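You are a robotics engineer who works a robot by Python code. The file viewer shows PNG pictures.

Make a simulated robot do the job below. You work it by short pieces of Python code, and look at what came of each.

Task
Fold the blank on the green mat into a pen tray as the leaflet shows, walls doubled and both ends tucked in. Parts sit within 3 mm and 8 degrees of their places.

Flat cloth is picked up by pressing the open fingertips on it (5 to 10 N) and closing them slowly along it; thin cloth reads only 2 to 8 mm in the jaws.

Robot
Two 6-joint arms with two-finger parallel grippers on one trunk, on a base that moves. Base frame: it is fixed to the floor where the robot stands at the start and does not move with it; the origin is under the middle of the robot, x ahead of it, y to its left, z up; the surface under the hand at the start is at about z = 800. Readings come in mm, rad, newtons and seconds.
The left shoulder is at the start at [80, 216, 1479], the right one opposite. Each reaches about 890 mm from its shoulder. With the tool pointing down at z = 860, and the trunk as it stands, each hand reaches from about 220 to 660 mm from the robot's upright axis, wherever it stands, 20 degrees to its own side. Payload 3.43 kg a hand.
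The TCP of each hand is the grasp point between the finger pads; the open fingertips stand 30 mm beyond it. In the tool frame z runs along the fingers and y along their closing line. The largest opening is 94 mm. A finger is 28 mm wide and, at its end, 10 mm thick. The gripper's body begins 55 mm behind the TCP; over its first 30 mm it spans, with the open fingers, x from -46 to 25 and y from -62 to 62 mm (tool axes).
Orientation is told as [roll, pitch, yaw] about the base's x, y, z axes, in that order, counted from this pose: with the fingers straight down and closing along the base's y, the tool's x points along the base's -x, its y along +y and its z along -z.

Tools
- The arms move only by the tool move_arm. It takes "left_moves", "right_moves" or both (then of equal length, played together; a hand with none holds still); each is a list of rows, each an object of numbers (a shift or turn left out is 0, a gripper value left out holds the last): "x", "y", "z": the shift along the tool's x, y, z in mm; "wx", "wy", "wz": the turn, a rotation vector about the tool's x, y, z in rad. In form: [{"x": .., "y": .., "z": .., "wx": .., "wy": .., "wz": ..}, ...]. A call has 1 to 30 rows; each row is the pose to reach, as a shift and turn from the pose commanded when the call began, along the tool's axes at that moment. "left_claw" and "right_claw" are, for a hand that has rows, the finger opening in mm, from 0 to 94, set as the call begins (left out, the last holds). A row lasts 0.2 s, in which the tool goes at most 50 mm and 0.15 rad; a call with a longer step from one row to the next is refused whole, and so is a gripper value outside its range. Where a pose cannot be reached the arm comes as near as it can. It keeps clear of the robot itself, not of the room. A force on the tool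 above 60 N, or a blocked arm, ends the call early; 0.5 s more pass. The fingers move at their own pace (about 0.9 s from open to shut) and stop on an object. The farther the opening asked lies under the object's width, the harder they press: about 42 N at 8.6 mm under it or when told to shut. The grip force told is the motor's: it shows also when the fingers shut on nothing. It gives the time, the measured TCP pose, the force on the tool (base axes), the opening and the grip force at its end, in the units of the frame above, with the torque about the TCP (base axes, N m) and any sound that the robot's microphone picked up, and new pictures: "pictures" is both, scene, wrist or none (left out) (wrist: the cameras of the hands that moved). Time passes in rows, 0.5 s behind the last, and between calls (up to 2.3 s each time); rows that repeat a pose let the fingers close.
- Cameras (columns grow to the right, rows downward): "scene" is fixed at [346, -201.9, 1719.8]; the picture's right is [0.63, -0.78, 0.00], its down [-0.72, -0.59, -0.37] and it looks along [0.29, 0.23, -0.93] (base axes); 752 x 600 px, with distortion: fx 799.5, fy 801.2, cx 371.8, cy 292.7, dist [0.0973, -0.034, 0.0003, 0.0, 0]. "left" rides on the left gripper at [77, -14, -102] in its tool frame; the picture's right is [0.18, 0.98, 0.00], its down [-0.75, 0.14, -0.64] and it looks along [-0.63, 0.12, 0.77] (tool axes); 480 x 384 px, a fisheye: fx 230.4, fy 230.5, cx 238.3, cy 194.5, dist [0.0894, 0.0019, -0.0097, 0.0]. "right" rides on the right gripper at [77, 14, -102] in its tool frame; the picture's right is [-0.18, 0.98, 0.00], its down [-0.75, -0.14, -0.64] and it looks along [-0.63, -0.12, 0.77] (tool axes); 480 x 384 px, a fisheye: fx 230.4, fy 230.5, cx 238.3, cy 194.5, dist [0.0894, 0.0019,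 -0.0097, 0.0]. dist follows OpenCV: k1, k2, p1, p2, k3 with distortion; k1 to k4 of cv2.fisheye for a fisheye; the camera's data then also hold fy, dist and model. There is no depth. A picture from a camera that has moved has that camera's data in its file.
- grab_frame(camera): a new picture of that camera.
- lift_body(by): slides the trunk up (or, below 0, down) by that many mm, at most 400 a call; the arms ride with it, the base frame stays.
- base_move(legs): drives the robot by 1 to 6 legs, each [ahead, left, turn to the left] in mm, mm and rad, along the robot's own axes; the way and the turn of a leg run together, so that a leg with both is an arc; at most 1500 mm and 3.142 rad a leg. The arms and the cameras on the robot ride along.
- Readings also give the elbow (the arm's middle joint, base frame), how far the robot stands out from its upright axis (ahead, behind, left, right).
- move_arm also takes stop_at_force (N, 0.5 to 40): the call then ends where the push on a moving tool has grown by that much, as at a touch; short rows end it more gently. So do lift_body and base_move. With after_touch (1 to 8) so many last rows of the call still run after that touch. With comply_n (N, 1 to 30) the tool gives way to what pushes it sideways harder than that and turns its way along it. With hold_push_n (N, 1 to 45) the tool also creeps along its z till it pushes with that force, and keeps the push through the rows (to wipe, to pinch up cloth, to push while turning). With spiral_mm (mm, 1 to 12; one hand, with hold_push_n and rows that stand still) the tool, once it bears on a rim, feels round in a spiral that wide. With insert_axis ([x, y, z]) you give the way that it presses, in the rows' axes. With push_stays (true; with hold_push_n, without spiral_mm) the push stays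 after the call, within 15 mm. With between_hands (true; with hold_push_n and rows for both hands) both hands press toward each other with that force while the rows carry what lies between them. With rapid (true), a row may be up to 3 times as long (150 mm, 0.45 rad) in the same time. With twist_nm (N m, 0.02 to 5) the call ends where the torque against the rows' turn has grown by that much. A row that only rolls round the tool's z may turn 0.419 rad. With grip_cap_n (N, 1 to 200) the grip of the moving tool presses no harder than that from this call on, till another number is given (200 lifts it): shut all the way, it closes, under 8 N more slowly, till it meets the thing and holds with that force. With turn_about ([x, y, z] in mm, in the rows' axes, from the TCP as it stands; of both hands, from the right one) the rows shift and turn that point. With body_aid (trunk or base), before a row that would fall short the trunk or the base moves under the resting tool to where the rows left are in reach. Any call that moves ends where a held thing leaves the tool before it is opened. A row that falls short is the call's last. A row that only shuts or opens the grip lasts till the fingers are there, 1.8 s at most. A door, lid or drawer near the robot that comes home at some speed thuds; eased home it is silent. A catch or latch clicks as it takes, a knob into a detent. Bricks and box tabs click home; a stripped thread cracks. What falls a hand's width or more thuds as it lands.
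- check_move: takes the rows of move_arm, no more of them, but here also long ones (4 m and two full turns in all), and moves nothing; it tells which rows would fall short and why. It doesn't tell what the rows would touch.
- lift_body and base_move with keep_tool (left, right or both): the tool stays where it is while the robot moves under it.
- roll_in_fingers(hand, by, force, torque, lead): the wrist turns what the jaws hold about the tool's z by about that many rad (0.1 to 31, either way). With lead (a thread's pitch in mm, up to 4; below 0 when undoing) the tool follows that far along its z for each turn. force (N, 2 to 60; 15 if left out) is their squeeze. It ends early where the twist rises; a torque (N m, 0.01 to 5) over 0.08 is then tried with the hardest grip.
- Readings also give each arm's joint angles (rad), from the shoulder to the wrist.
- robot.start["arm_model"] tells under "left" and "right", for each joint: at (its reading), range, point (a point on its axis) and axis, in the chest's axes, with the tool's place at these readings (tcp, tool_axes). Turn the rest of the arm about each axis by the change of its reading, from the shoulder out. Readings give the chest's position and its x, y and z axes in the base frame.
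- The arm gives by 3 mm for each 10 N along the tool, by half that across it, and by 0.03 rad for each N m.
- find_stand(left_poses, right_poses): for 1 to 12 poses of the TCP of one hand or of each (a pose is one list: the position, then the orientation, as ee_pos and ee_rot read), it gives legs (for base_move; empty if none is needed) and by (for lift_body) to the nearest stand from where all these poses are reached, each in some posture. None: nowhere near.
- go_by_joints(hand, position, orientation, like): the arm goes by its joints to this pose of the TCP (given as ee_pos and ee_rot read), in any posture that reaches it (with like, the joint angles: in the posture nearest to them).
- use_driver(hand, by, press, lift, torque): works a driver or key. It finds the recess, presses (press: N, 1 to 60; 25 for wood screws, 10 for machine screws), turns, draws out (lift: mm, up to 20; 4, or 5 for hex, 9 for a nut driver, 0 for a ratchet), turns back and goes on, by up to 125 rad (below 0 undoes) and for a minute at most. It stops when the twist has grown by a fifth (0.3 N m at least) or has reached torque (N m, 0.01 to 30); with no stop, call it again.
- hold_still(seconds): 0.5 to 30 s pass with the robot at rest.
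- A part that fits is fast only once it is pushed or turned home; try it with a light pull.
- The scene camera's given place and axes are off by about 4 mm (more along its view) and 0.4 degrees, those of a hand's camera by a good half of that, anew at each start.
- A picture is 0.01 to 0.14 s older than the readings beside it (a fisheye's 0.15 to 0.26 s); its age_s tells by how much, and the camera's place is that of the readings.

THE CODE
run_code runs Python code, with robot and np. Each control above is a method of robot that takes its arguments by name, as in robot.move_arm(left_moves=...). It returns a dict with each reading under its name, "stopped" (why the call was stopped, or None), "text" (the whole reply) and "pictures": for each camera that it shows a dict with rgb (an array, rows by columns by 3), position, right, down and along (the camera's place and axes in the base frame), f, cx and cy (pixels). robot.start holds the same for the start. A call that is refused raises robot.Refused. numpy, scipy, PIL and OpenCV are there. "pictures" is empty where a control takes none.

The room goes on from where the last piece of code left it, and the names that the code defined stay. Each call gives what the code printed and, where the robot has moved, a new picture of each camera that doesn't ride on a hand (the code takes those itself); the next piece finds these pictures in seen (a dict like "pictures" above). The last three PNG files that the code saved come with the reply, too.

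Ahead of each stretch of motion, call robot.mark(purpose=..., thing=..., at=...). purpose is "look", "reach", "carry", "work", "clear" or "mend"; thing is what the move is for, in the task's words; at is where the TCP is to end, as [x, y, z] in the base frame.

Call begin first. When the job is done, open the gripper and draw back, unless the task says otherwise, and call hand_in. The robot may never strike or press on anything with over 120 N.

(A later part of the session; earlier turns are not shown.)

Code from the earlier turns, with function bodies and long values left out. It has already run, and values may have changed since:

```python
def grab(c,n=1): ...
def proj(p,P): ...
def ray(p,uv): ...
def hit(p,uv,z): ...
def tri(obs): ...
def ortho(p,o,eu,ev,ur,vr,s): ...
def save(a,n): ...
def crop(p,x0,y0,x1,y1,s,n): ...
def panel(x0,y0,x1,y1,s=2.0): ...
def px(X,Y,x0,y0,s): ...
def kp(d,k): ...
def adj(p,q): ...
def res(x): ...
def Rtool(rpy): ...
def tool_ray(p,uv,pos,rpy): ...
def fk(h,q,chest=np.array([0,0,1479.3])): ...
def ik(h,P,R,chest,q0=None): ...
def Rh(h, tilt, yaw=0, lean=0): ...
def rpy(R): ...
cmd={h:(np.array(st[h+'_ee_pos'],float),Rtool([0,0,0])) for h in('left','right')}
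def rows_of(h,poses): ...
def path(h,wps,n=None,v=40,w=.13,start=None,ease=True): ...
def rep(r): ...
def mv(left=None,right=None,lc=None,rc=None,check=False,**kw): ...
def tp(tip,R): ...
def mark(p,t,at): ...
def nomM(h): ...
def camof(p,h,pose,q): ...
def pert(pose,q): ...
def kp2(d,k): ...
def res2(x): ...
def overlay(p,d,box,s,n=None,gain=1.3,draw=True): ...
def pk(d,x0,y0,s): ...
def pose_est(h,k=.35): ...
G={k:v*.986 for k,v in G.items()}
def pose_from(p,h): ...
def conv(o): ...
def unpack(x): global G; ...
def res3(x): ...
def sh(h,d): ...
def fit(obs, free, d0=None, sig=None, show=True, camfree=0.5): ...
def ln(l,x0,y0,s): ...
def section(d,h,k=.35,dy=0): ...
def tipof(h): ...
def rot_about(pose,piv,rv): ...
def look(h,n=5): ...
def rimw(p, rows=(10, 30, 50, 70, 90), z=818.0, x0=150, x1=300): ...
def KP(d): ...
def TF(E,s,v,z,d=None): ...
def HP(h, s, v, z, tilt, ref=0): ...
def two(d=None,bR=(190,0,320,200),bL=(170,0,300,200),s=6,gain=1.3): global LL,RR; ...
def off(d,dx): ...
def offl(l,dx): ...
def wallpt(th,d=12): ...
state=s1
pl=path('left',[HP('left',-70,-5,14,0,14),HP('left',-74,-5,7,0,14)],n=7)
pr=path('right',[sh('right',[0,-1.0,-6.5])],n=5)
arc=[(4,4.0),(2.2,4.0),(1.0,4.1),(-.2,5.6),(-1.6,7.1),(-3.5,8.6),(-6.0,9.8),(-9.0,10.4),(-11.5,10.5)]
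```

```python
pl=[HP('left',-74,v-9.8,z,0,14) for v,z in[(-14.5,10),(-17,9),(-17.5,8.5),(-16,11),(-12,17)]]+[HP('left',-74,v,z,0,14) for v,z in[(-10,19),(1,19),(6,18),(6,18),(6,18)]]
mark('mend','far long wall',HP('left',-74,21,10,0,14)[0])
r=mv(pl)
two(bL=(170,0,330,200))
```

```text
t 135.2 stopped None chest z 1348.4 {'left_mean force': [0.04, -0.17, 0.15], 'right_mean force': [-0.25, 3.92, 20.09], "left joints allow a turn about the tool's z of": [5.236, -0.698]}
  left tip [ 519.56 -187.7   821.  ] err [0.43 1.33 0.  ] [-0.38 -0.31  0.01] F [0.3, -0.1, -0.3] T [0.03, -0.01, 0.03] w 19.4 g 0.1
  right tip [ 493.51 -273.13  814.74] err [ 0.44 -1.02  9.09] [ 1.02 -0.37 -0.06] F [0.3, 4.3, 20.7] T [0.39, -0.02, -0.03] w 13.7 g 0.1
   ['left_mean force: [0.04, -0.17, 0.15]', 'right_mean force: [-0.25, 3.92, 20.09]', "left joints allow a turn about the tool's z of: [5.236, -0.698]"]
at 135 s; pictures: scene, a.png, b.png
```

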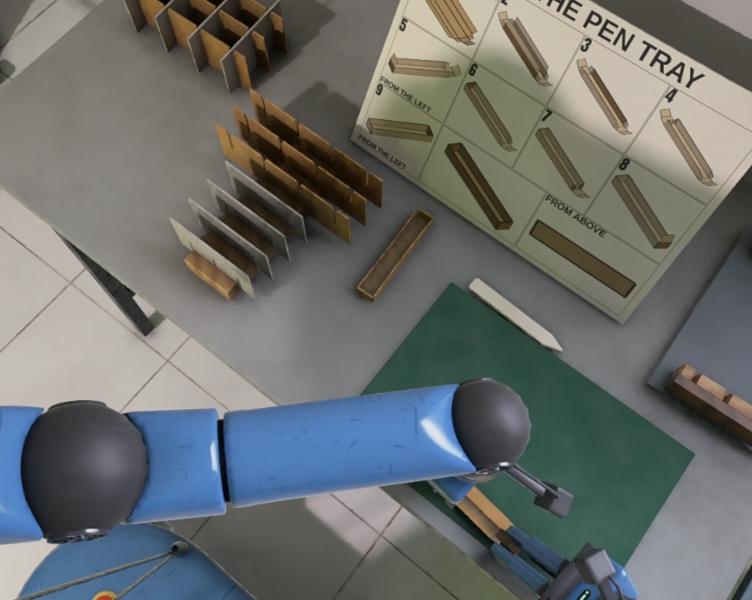

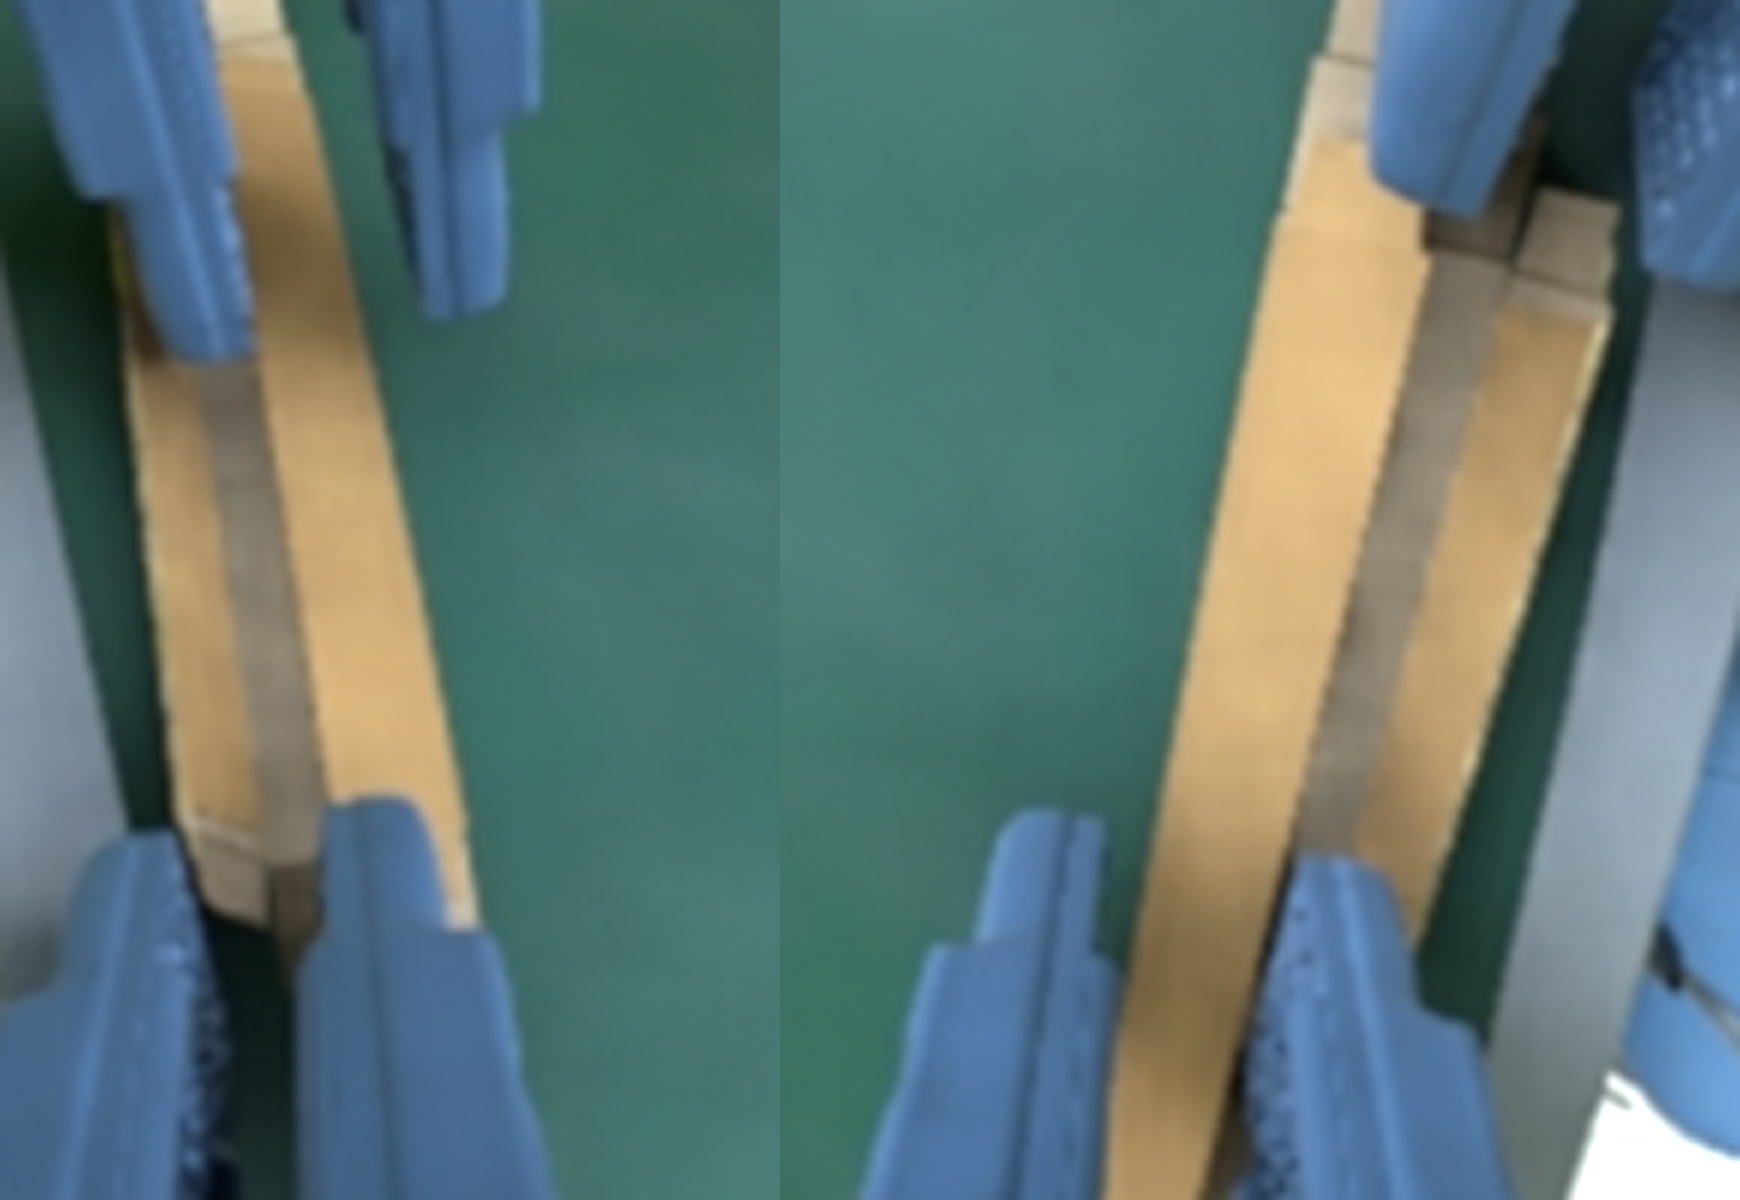

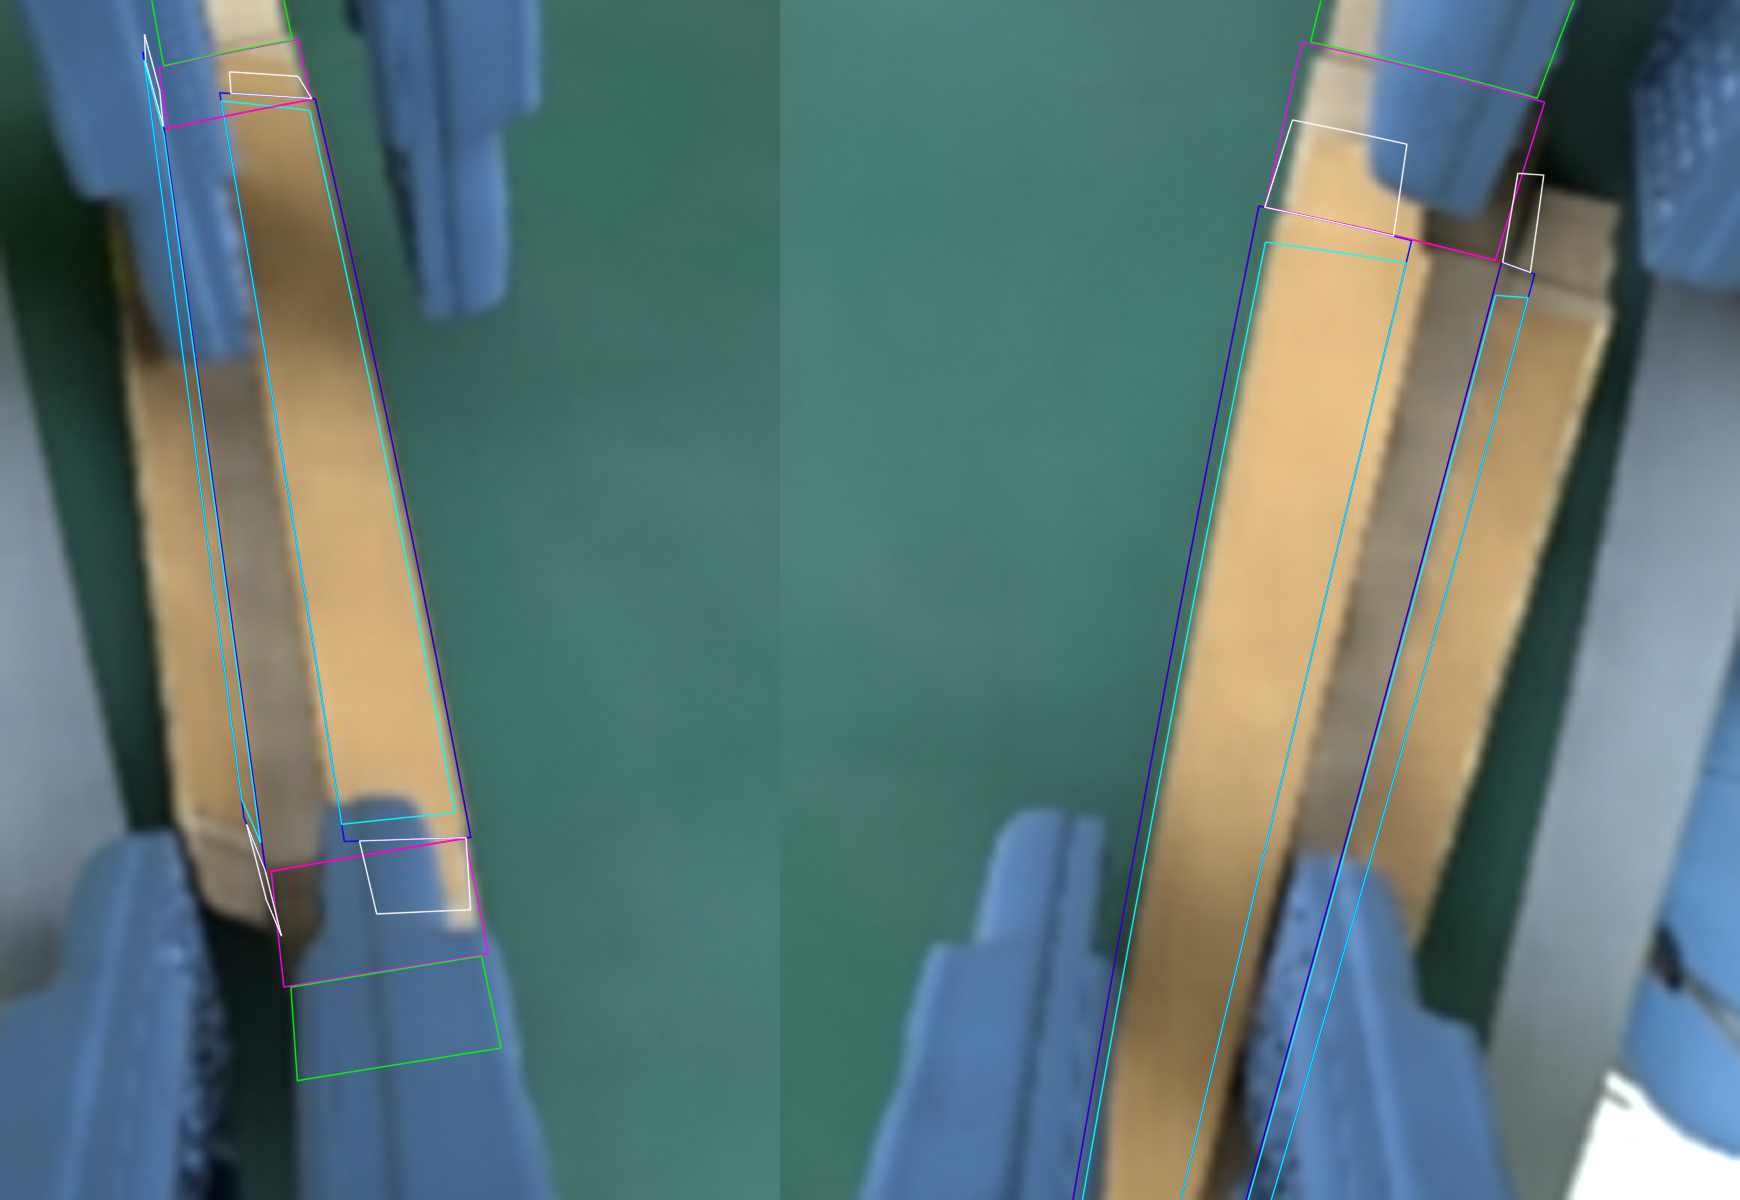

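```python
cmd['left']=sh('left',[.6,.6,0])
arc=[(-4.6,12),(-4.6,6),(-4.5,3),(-4.2,2.0),(-3.2,1.9),(-2.2,2.1),(-1.3,3.7),(-.3,5.3),(1.2,7.2),(3.3,9),(5.8,10),(8.3,10.3),(10.3,10.3),(10.3,10.3),(10.3,10.3)]
r=mv([HP('left',-74,v+9.7,z,0,14) for v,z in arc],stop_at_force=9)
state.update(wF=93,wN=45)
two(bL=(170,0,330,200))
```

```text
t 138.5 stopped None chest z 1348.4 {'left_mean force': [-0.03, -0.05, -0.03], 'right_mean force': [-0.81, 3.96, 19.84], "left joints allow a turn about the tool's z of": [5.061, -0.698]}
  left tip [ 532.59 -190.8   815.1 ] err [-0.5  -0.42  1.8 ] [-0.38 -0.37 -0.16] F [-0.4, -0.3, 0.0] T [0.02, -0.02, 0.0] w 19.4 g 0.1
  right tip [ 493.51 -273.13  814.74] err [ 0.44 -1.02  9.09] [ 1.02 -0.37 -0.06] F [0.5, 3.8, 19.1] T [0.35, -0.05, -0.01] w 13.7 g 0.2
   ['left_mean force: [-0.03, -0.05, -0.03]', 'right_mean force: [-0.81, 3.96, 19.84]', "left joints allow a turn about the tool's z of: [5.061, -0.698]"]
at 138 s; pictures: scene, a.png, b.png
```

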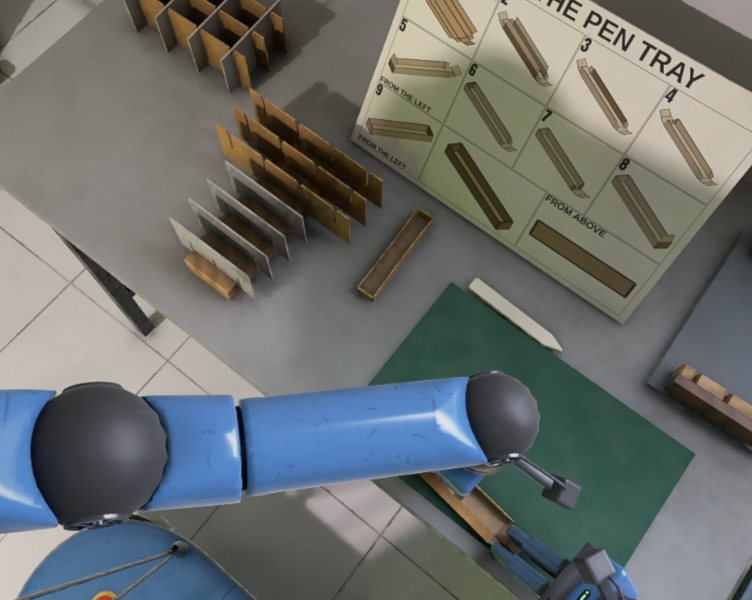

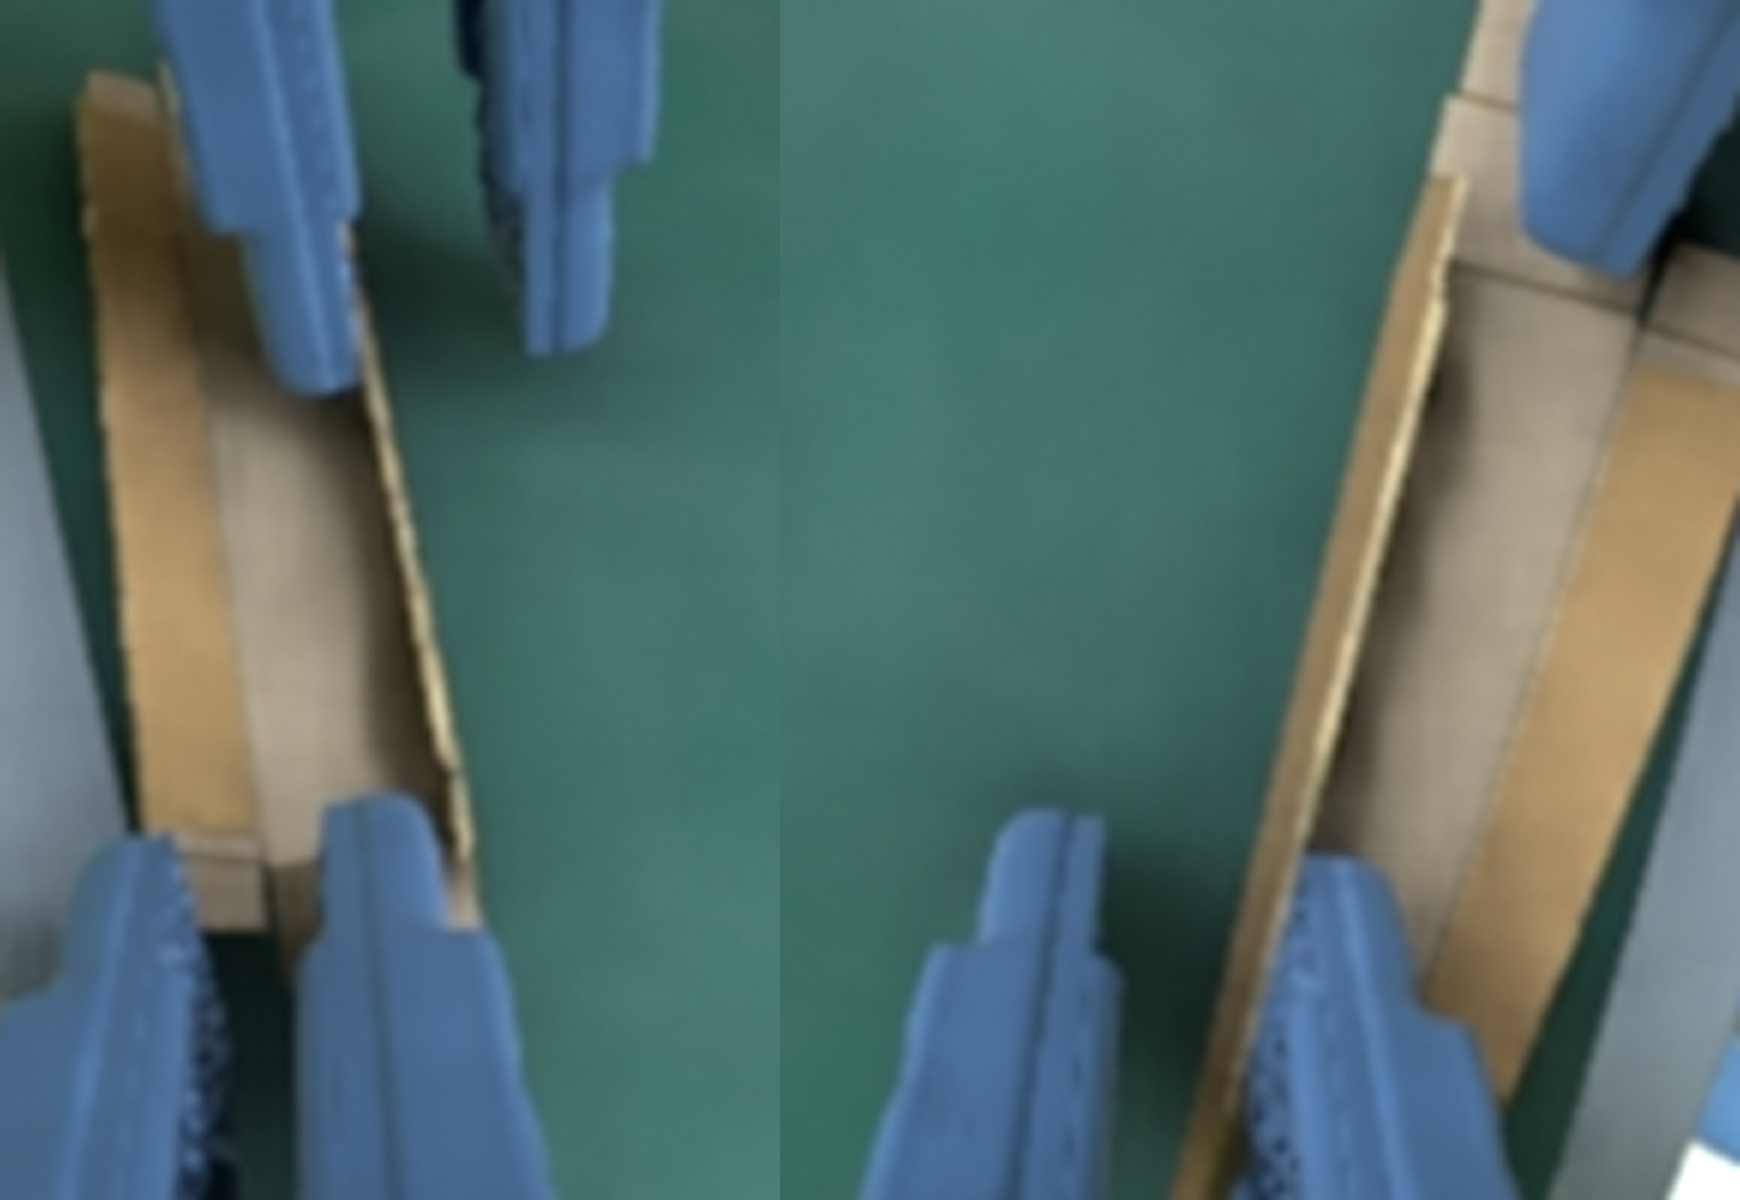

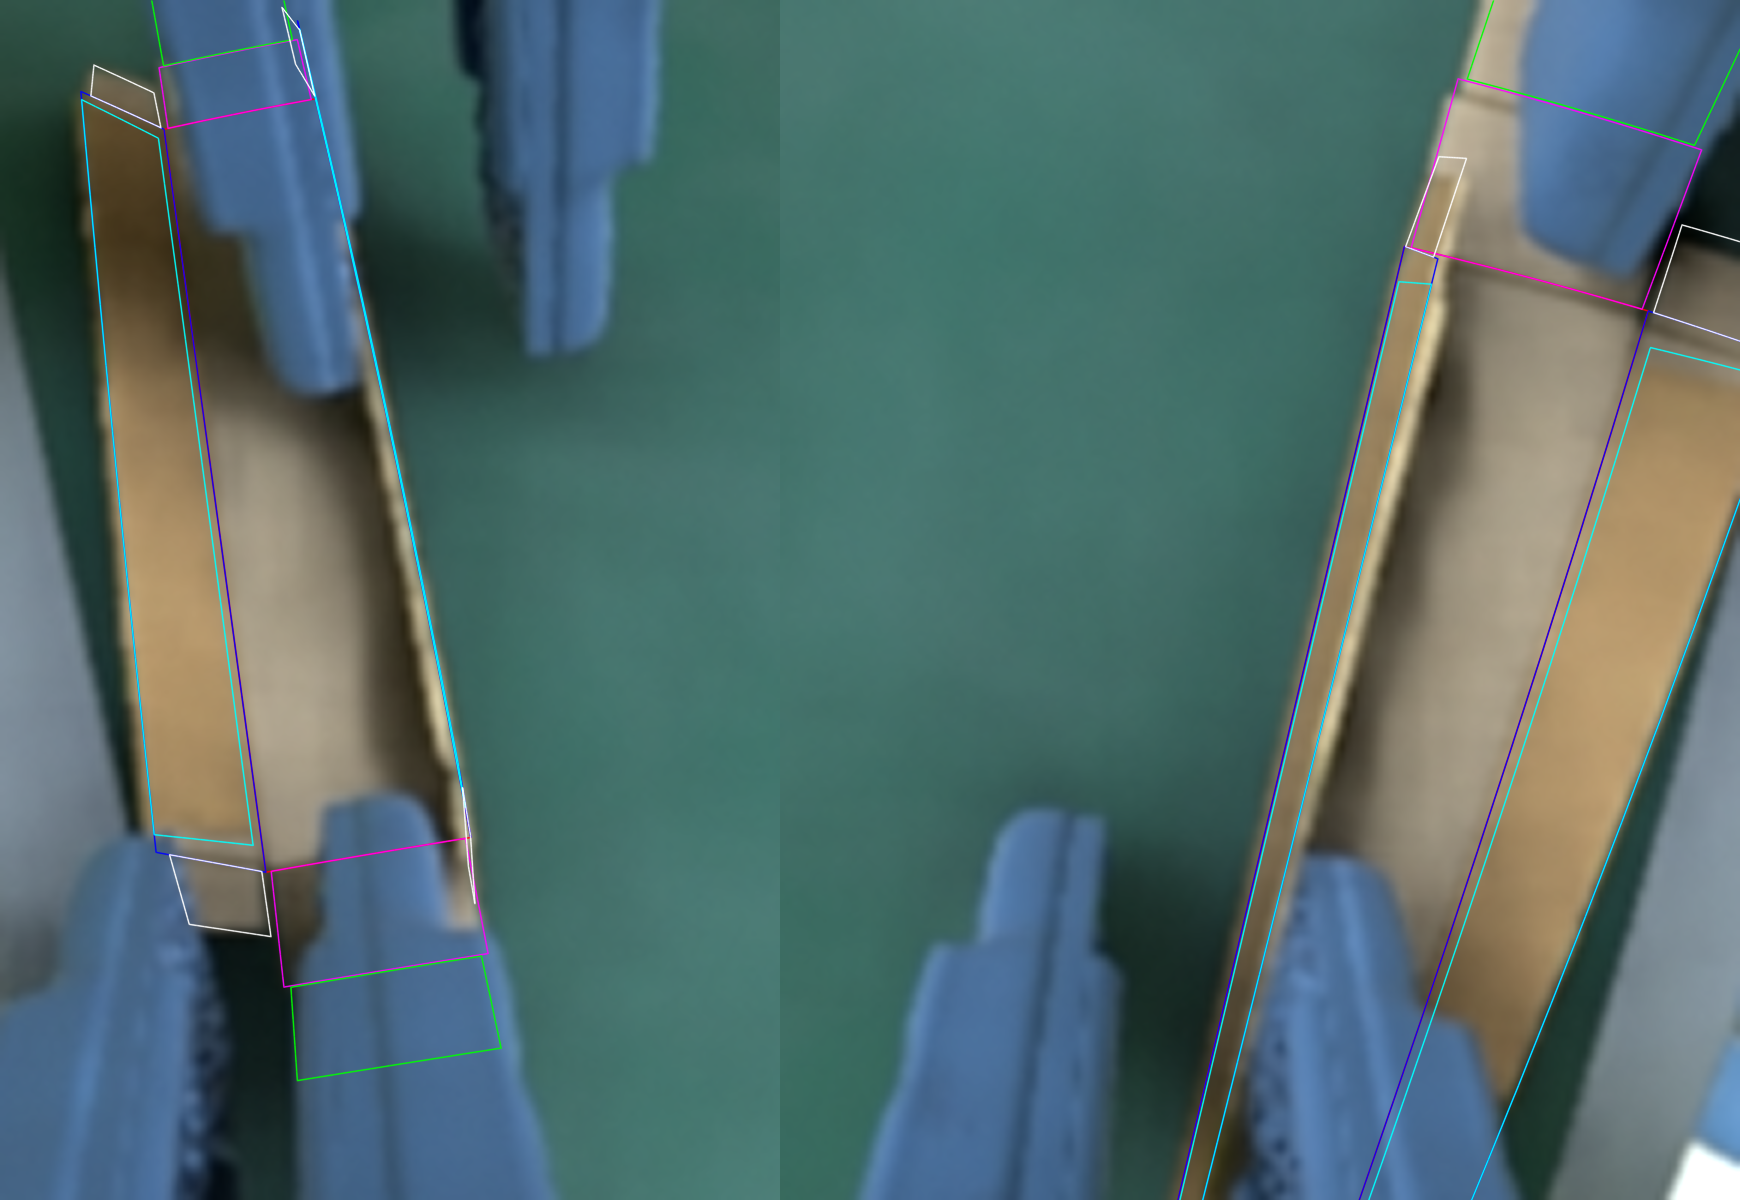

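```python
print(state)
print({h:(np.round(cmd[h][0],1),np.round(tipof(h),1)) for h in cmd})
```

```text
{'x': np.float64(512.3270672801476), 'y': np.float64(-195.13523168276072), 'z': np.float64(802.6799316991926), 'yaw': np.float64(-95.55209978654439), 'pitch': 0, 'roll': 0, 'wN': 45, 'wF': 93, 'iN': 180, 'iF': 180, 'eL': np.float64(2.206928246438126), 'eR': 13, 'tL': np.float64(15.201322648147341), 'tR': 16, 'aLN': np.float64(1.8749553637196612), 'aLF': np.float64(11.814751951971507), 'aRN': 6, 'aRF': 6}
{'left': (array([ 532.9, -190.2,  843.3]), array([ 532.9, -190.2,  813.3])), 'right': (array([ 490.4, -295.3,  824.5]), array([ 492.9, -272.4,  805.2]))}
at 138 s; pictures: none, as the robot has not moved
```

```python
state['wN']=39;state['eR']=0;state['tR']=0
RR=look('right');LL=look('left');SS=look('scene')
save(np.hstack([overlay(RR,state,(0,0,480,384),2,None,1.2,False),overlay(LL,state,(0,0,480,384),2,None,1.2,False)]),'c.png')
two()
print(G)
```

```text
{'L': np.float64(133.83665690494811), 'W': np.float64(24.423491290436143), 'H': np.float64(15.28620876629264), 'Hi': np.float64(13.910448956890798), 'Li': np.float64(127.2572184315518), 'He': np.float64(16.229521866867255), 'We': np.float64(23.129588771933147), 'Ht': np.float64(14.57675228352889), 'Wt': np.float64(21.55552326485376), 'E': np.float64(8.805754042096273), 'e0': np.float64(1.2870939195879794), 'e1': np.float64(12.565638945624626)}
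at 138 s; pictures: c.png, a.png, b.png
```

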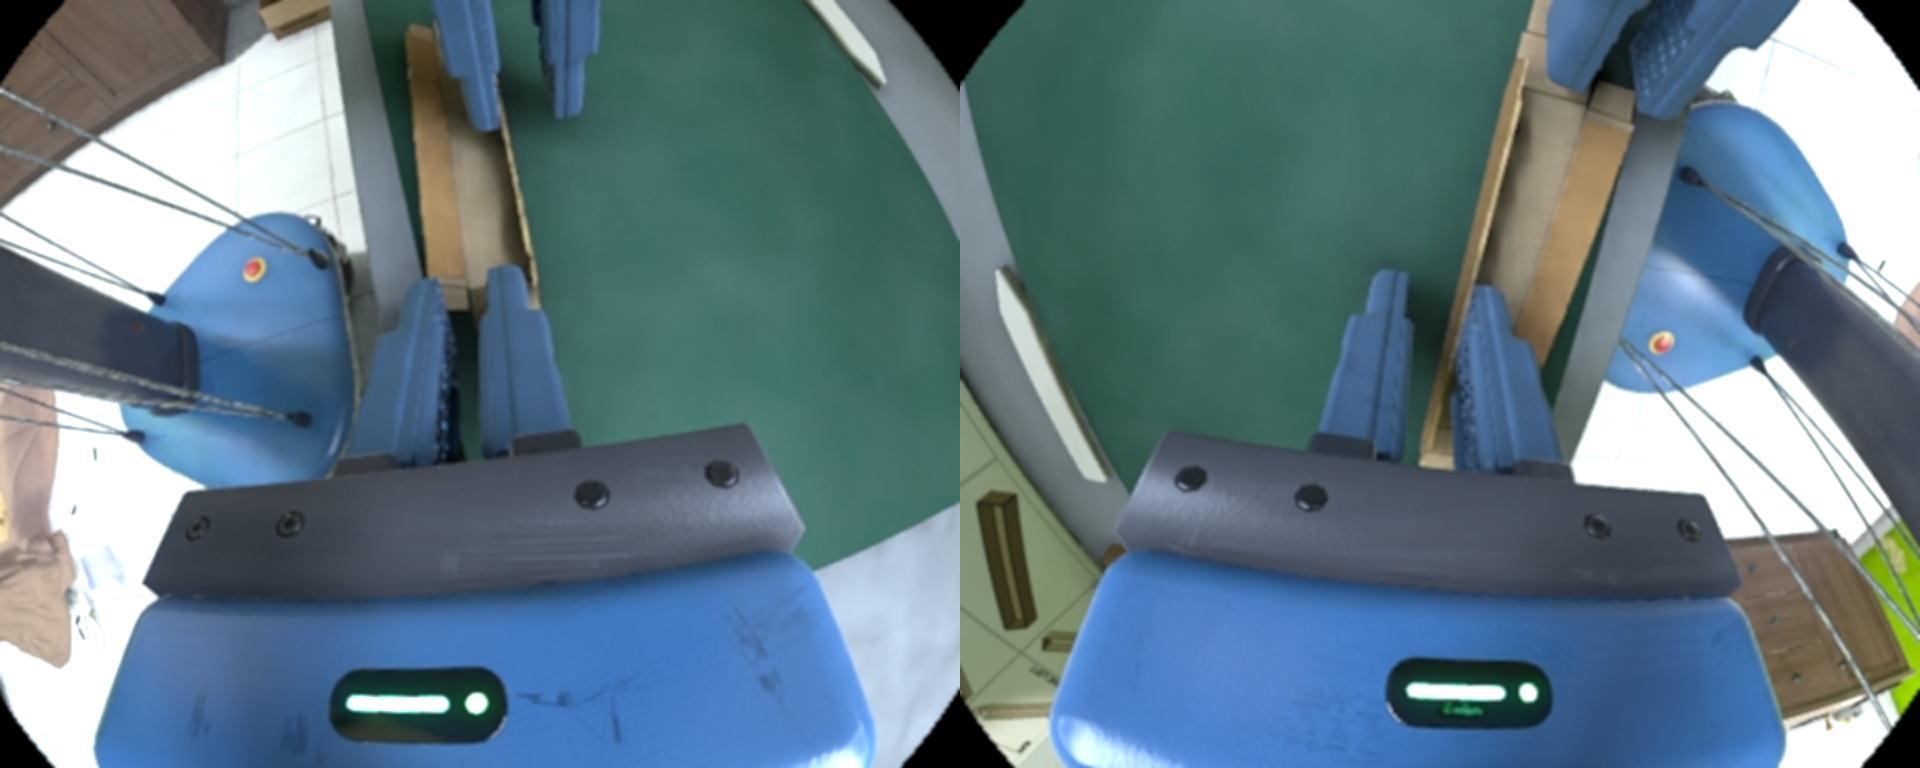

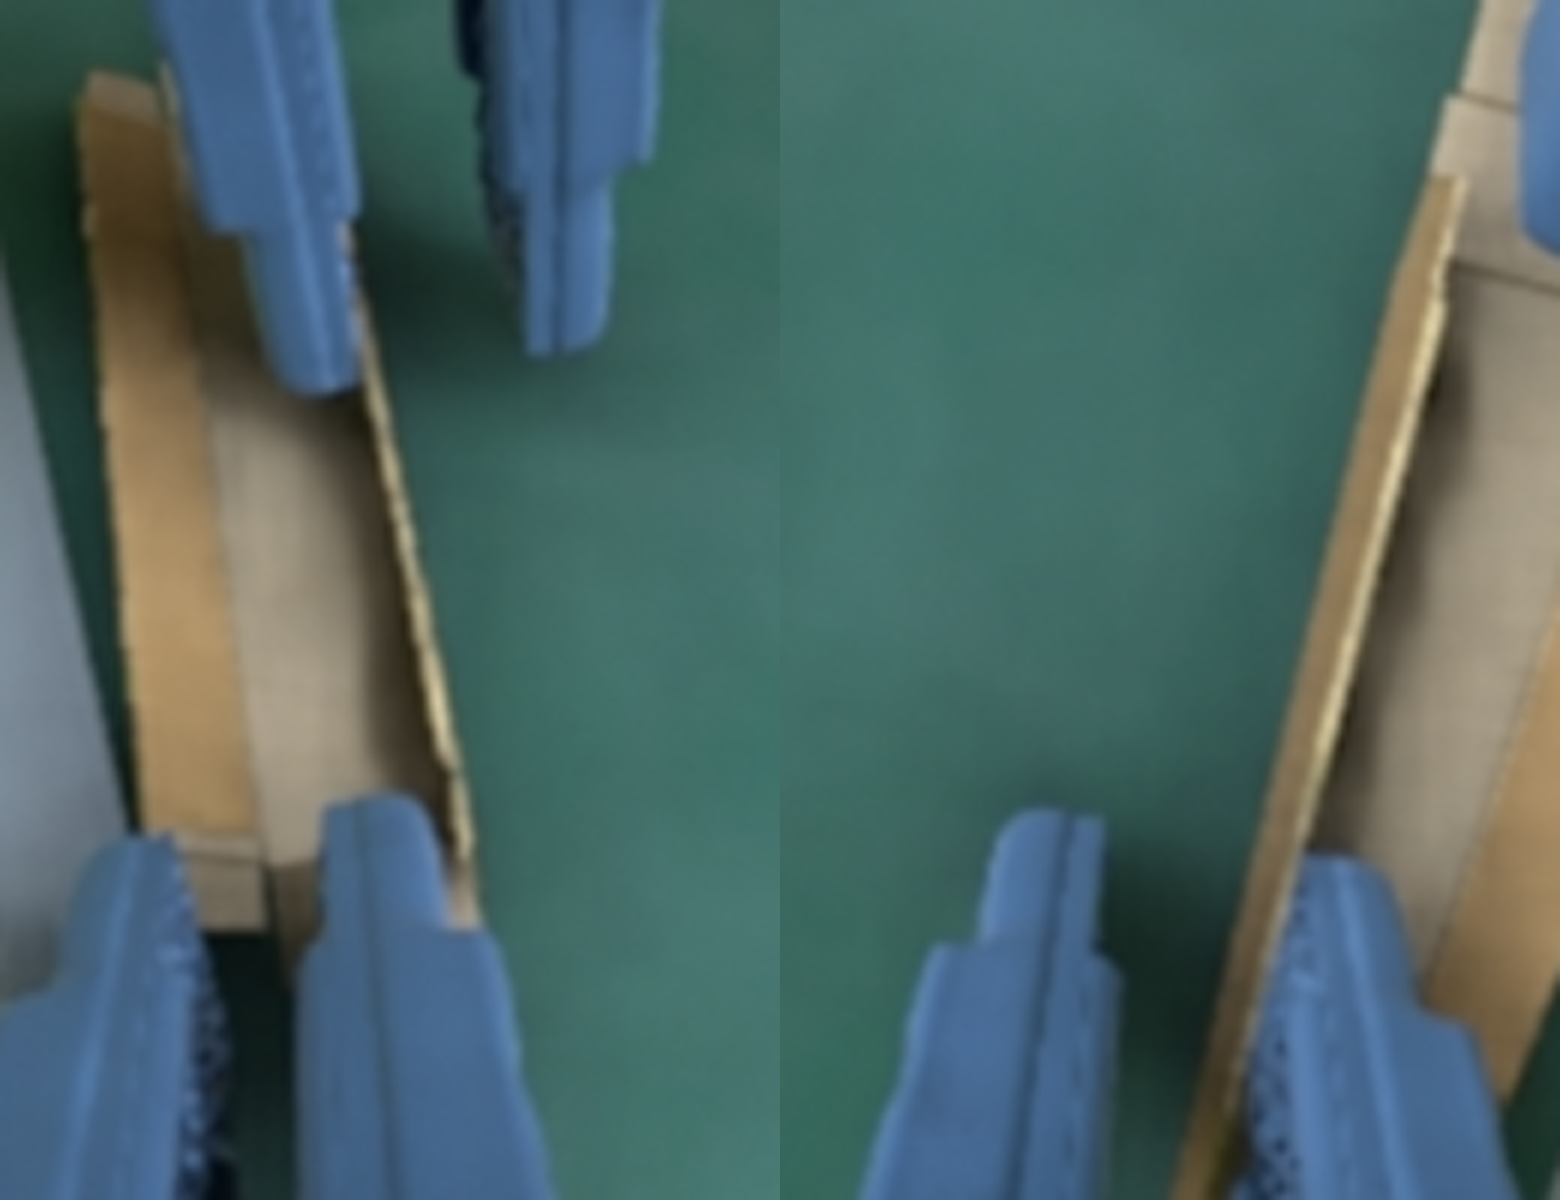

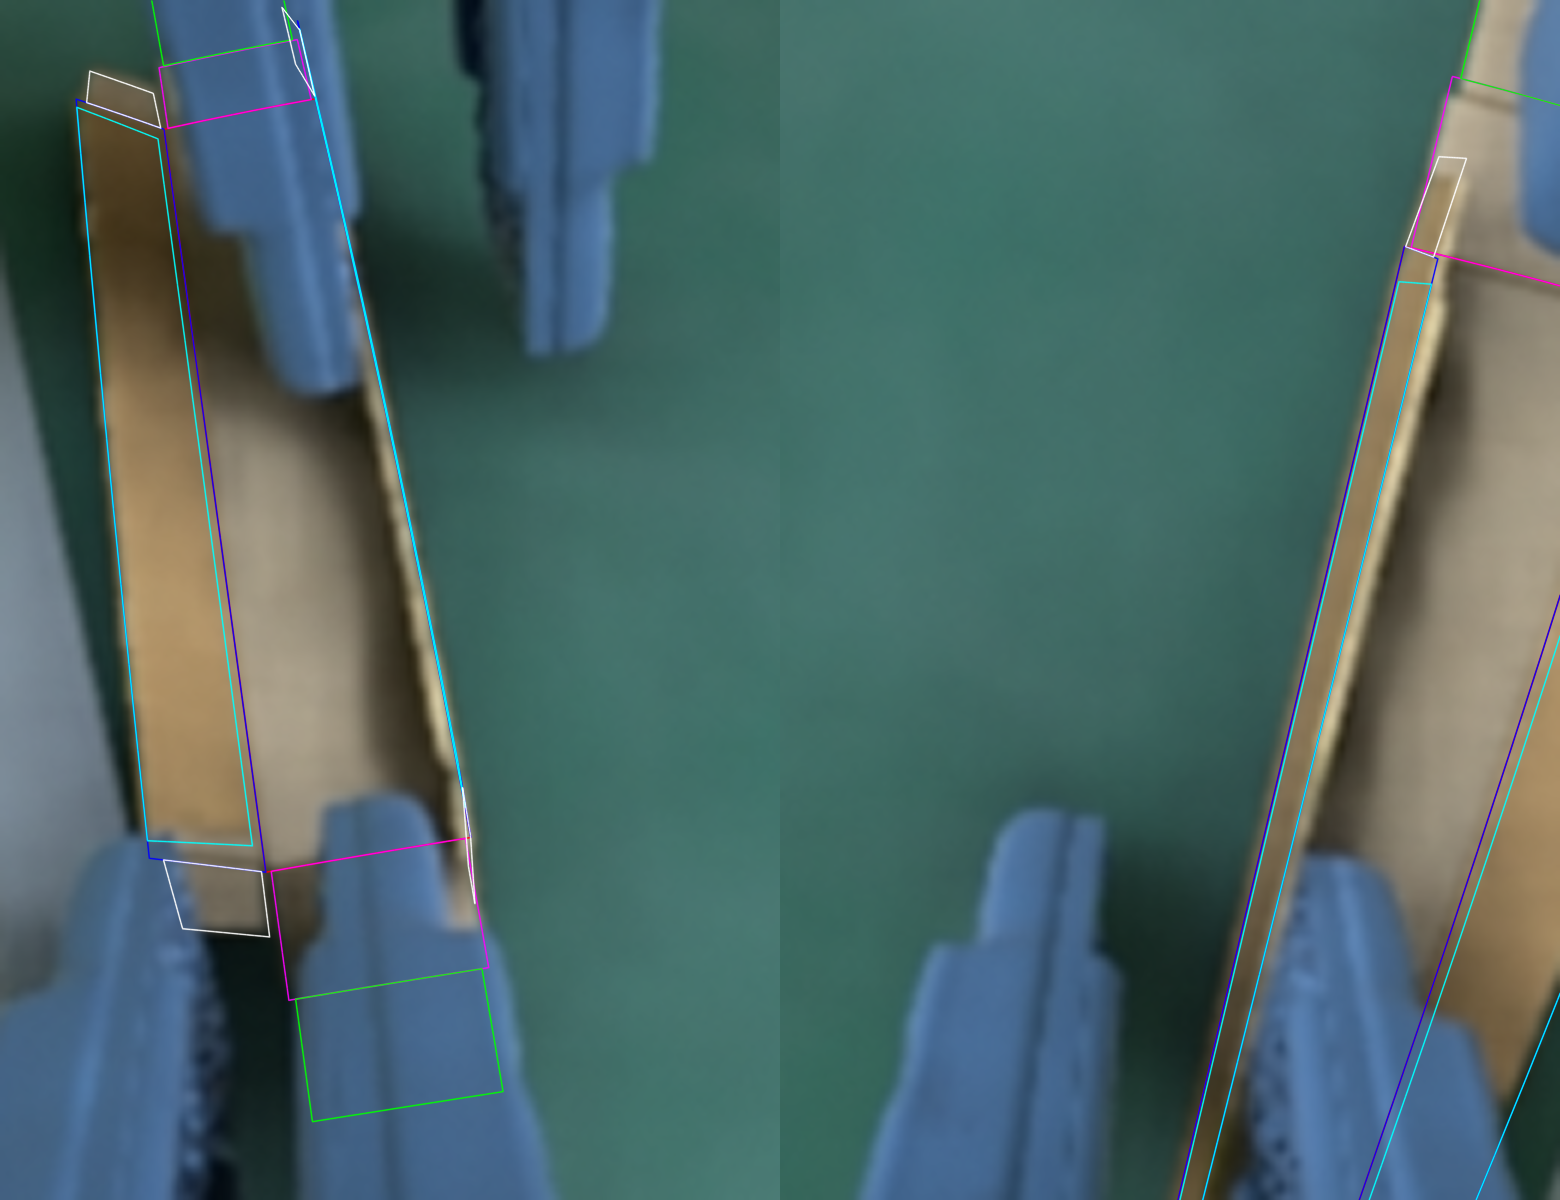

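```python
state['y']=-194.4
mark('reach','tray floor and near wall',HP('left',-28,-5.5,5,0,14)[0])
L=path('left',[HP('left',-72,18,23,0,14),HP('left',-32,-5.5,23,0,14),HP('left',-28,-5.5,14,0,14),HP('left',-28,-5.5,5,0,14)],n=11)
Rr=path('right',[HP('right',21,-11.9,8,50,-14),HP('right',16,-9,20,50,-14),HP('right',-12,-1.5,20,50,-14),HP('right',-16,-1.5,14,50,-14),HP('right',-16,-1.2,4,50,-14)],n=11)
mv(L,Rr,check=True)
r=mv(L+[L[-1]]*2,Rr,lc=44,rc=0)
two()
```

```text
every row is in reach
t 142.0 stopped None chest z 1350.4 {'left_mean force': [-0.02, -0.15, 0.13], 'right_mean force': [-0.06, -0.35, -0.22], "left joints allow a turn about the tool's z of": [5.061, -0.698], "right joints allow a turn about the tool's z of": [1.571, -4.189]}
  left tip [ 510.89 -143.8   808.3 ] err [-1.27 -2.4   0.3 ] [-0.38 -0.37 -0.16] F [-0.7, 0.5, 1.4] T [0.0, 0.02, -0.01] w 43.4 g 0.0
  right tip [ 506.98 -237.66  817.42] err [-0.25 -1.72 -0.41] [ 0.25 -0.02 -0.36] F [0.1, 0.0, -0.3] T [-0.02, -0.03, -0.02] w 0.1 g 33.0
   ['left_mean force: [-0.02, -0.15, 0.13]', 'right_mean force: [-0.06, -0.35, -0.22]', "left joints allow a turn about the tool's z of: [5.061, -0.698]", "right joints allow a turn about the tool's z of: [1.571, -4.189]"]
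at 142 s; pictures: scene, a.png, b.png
```

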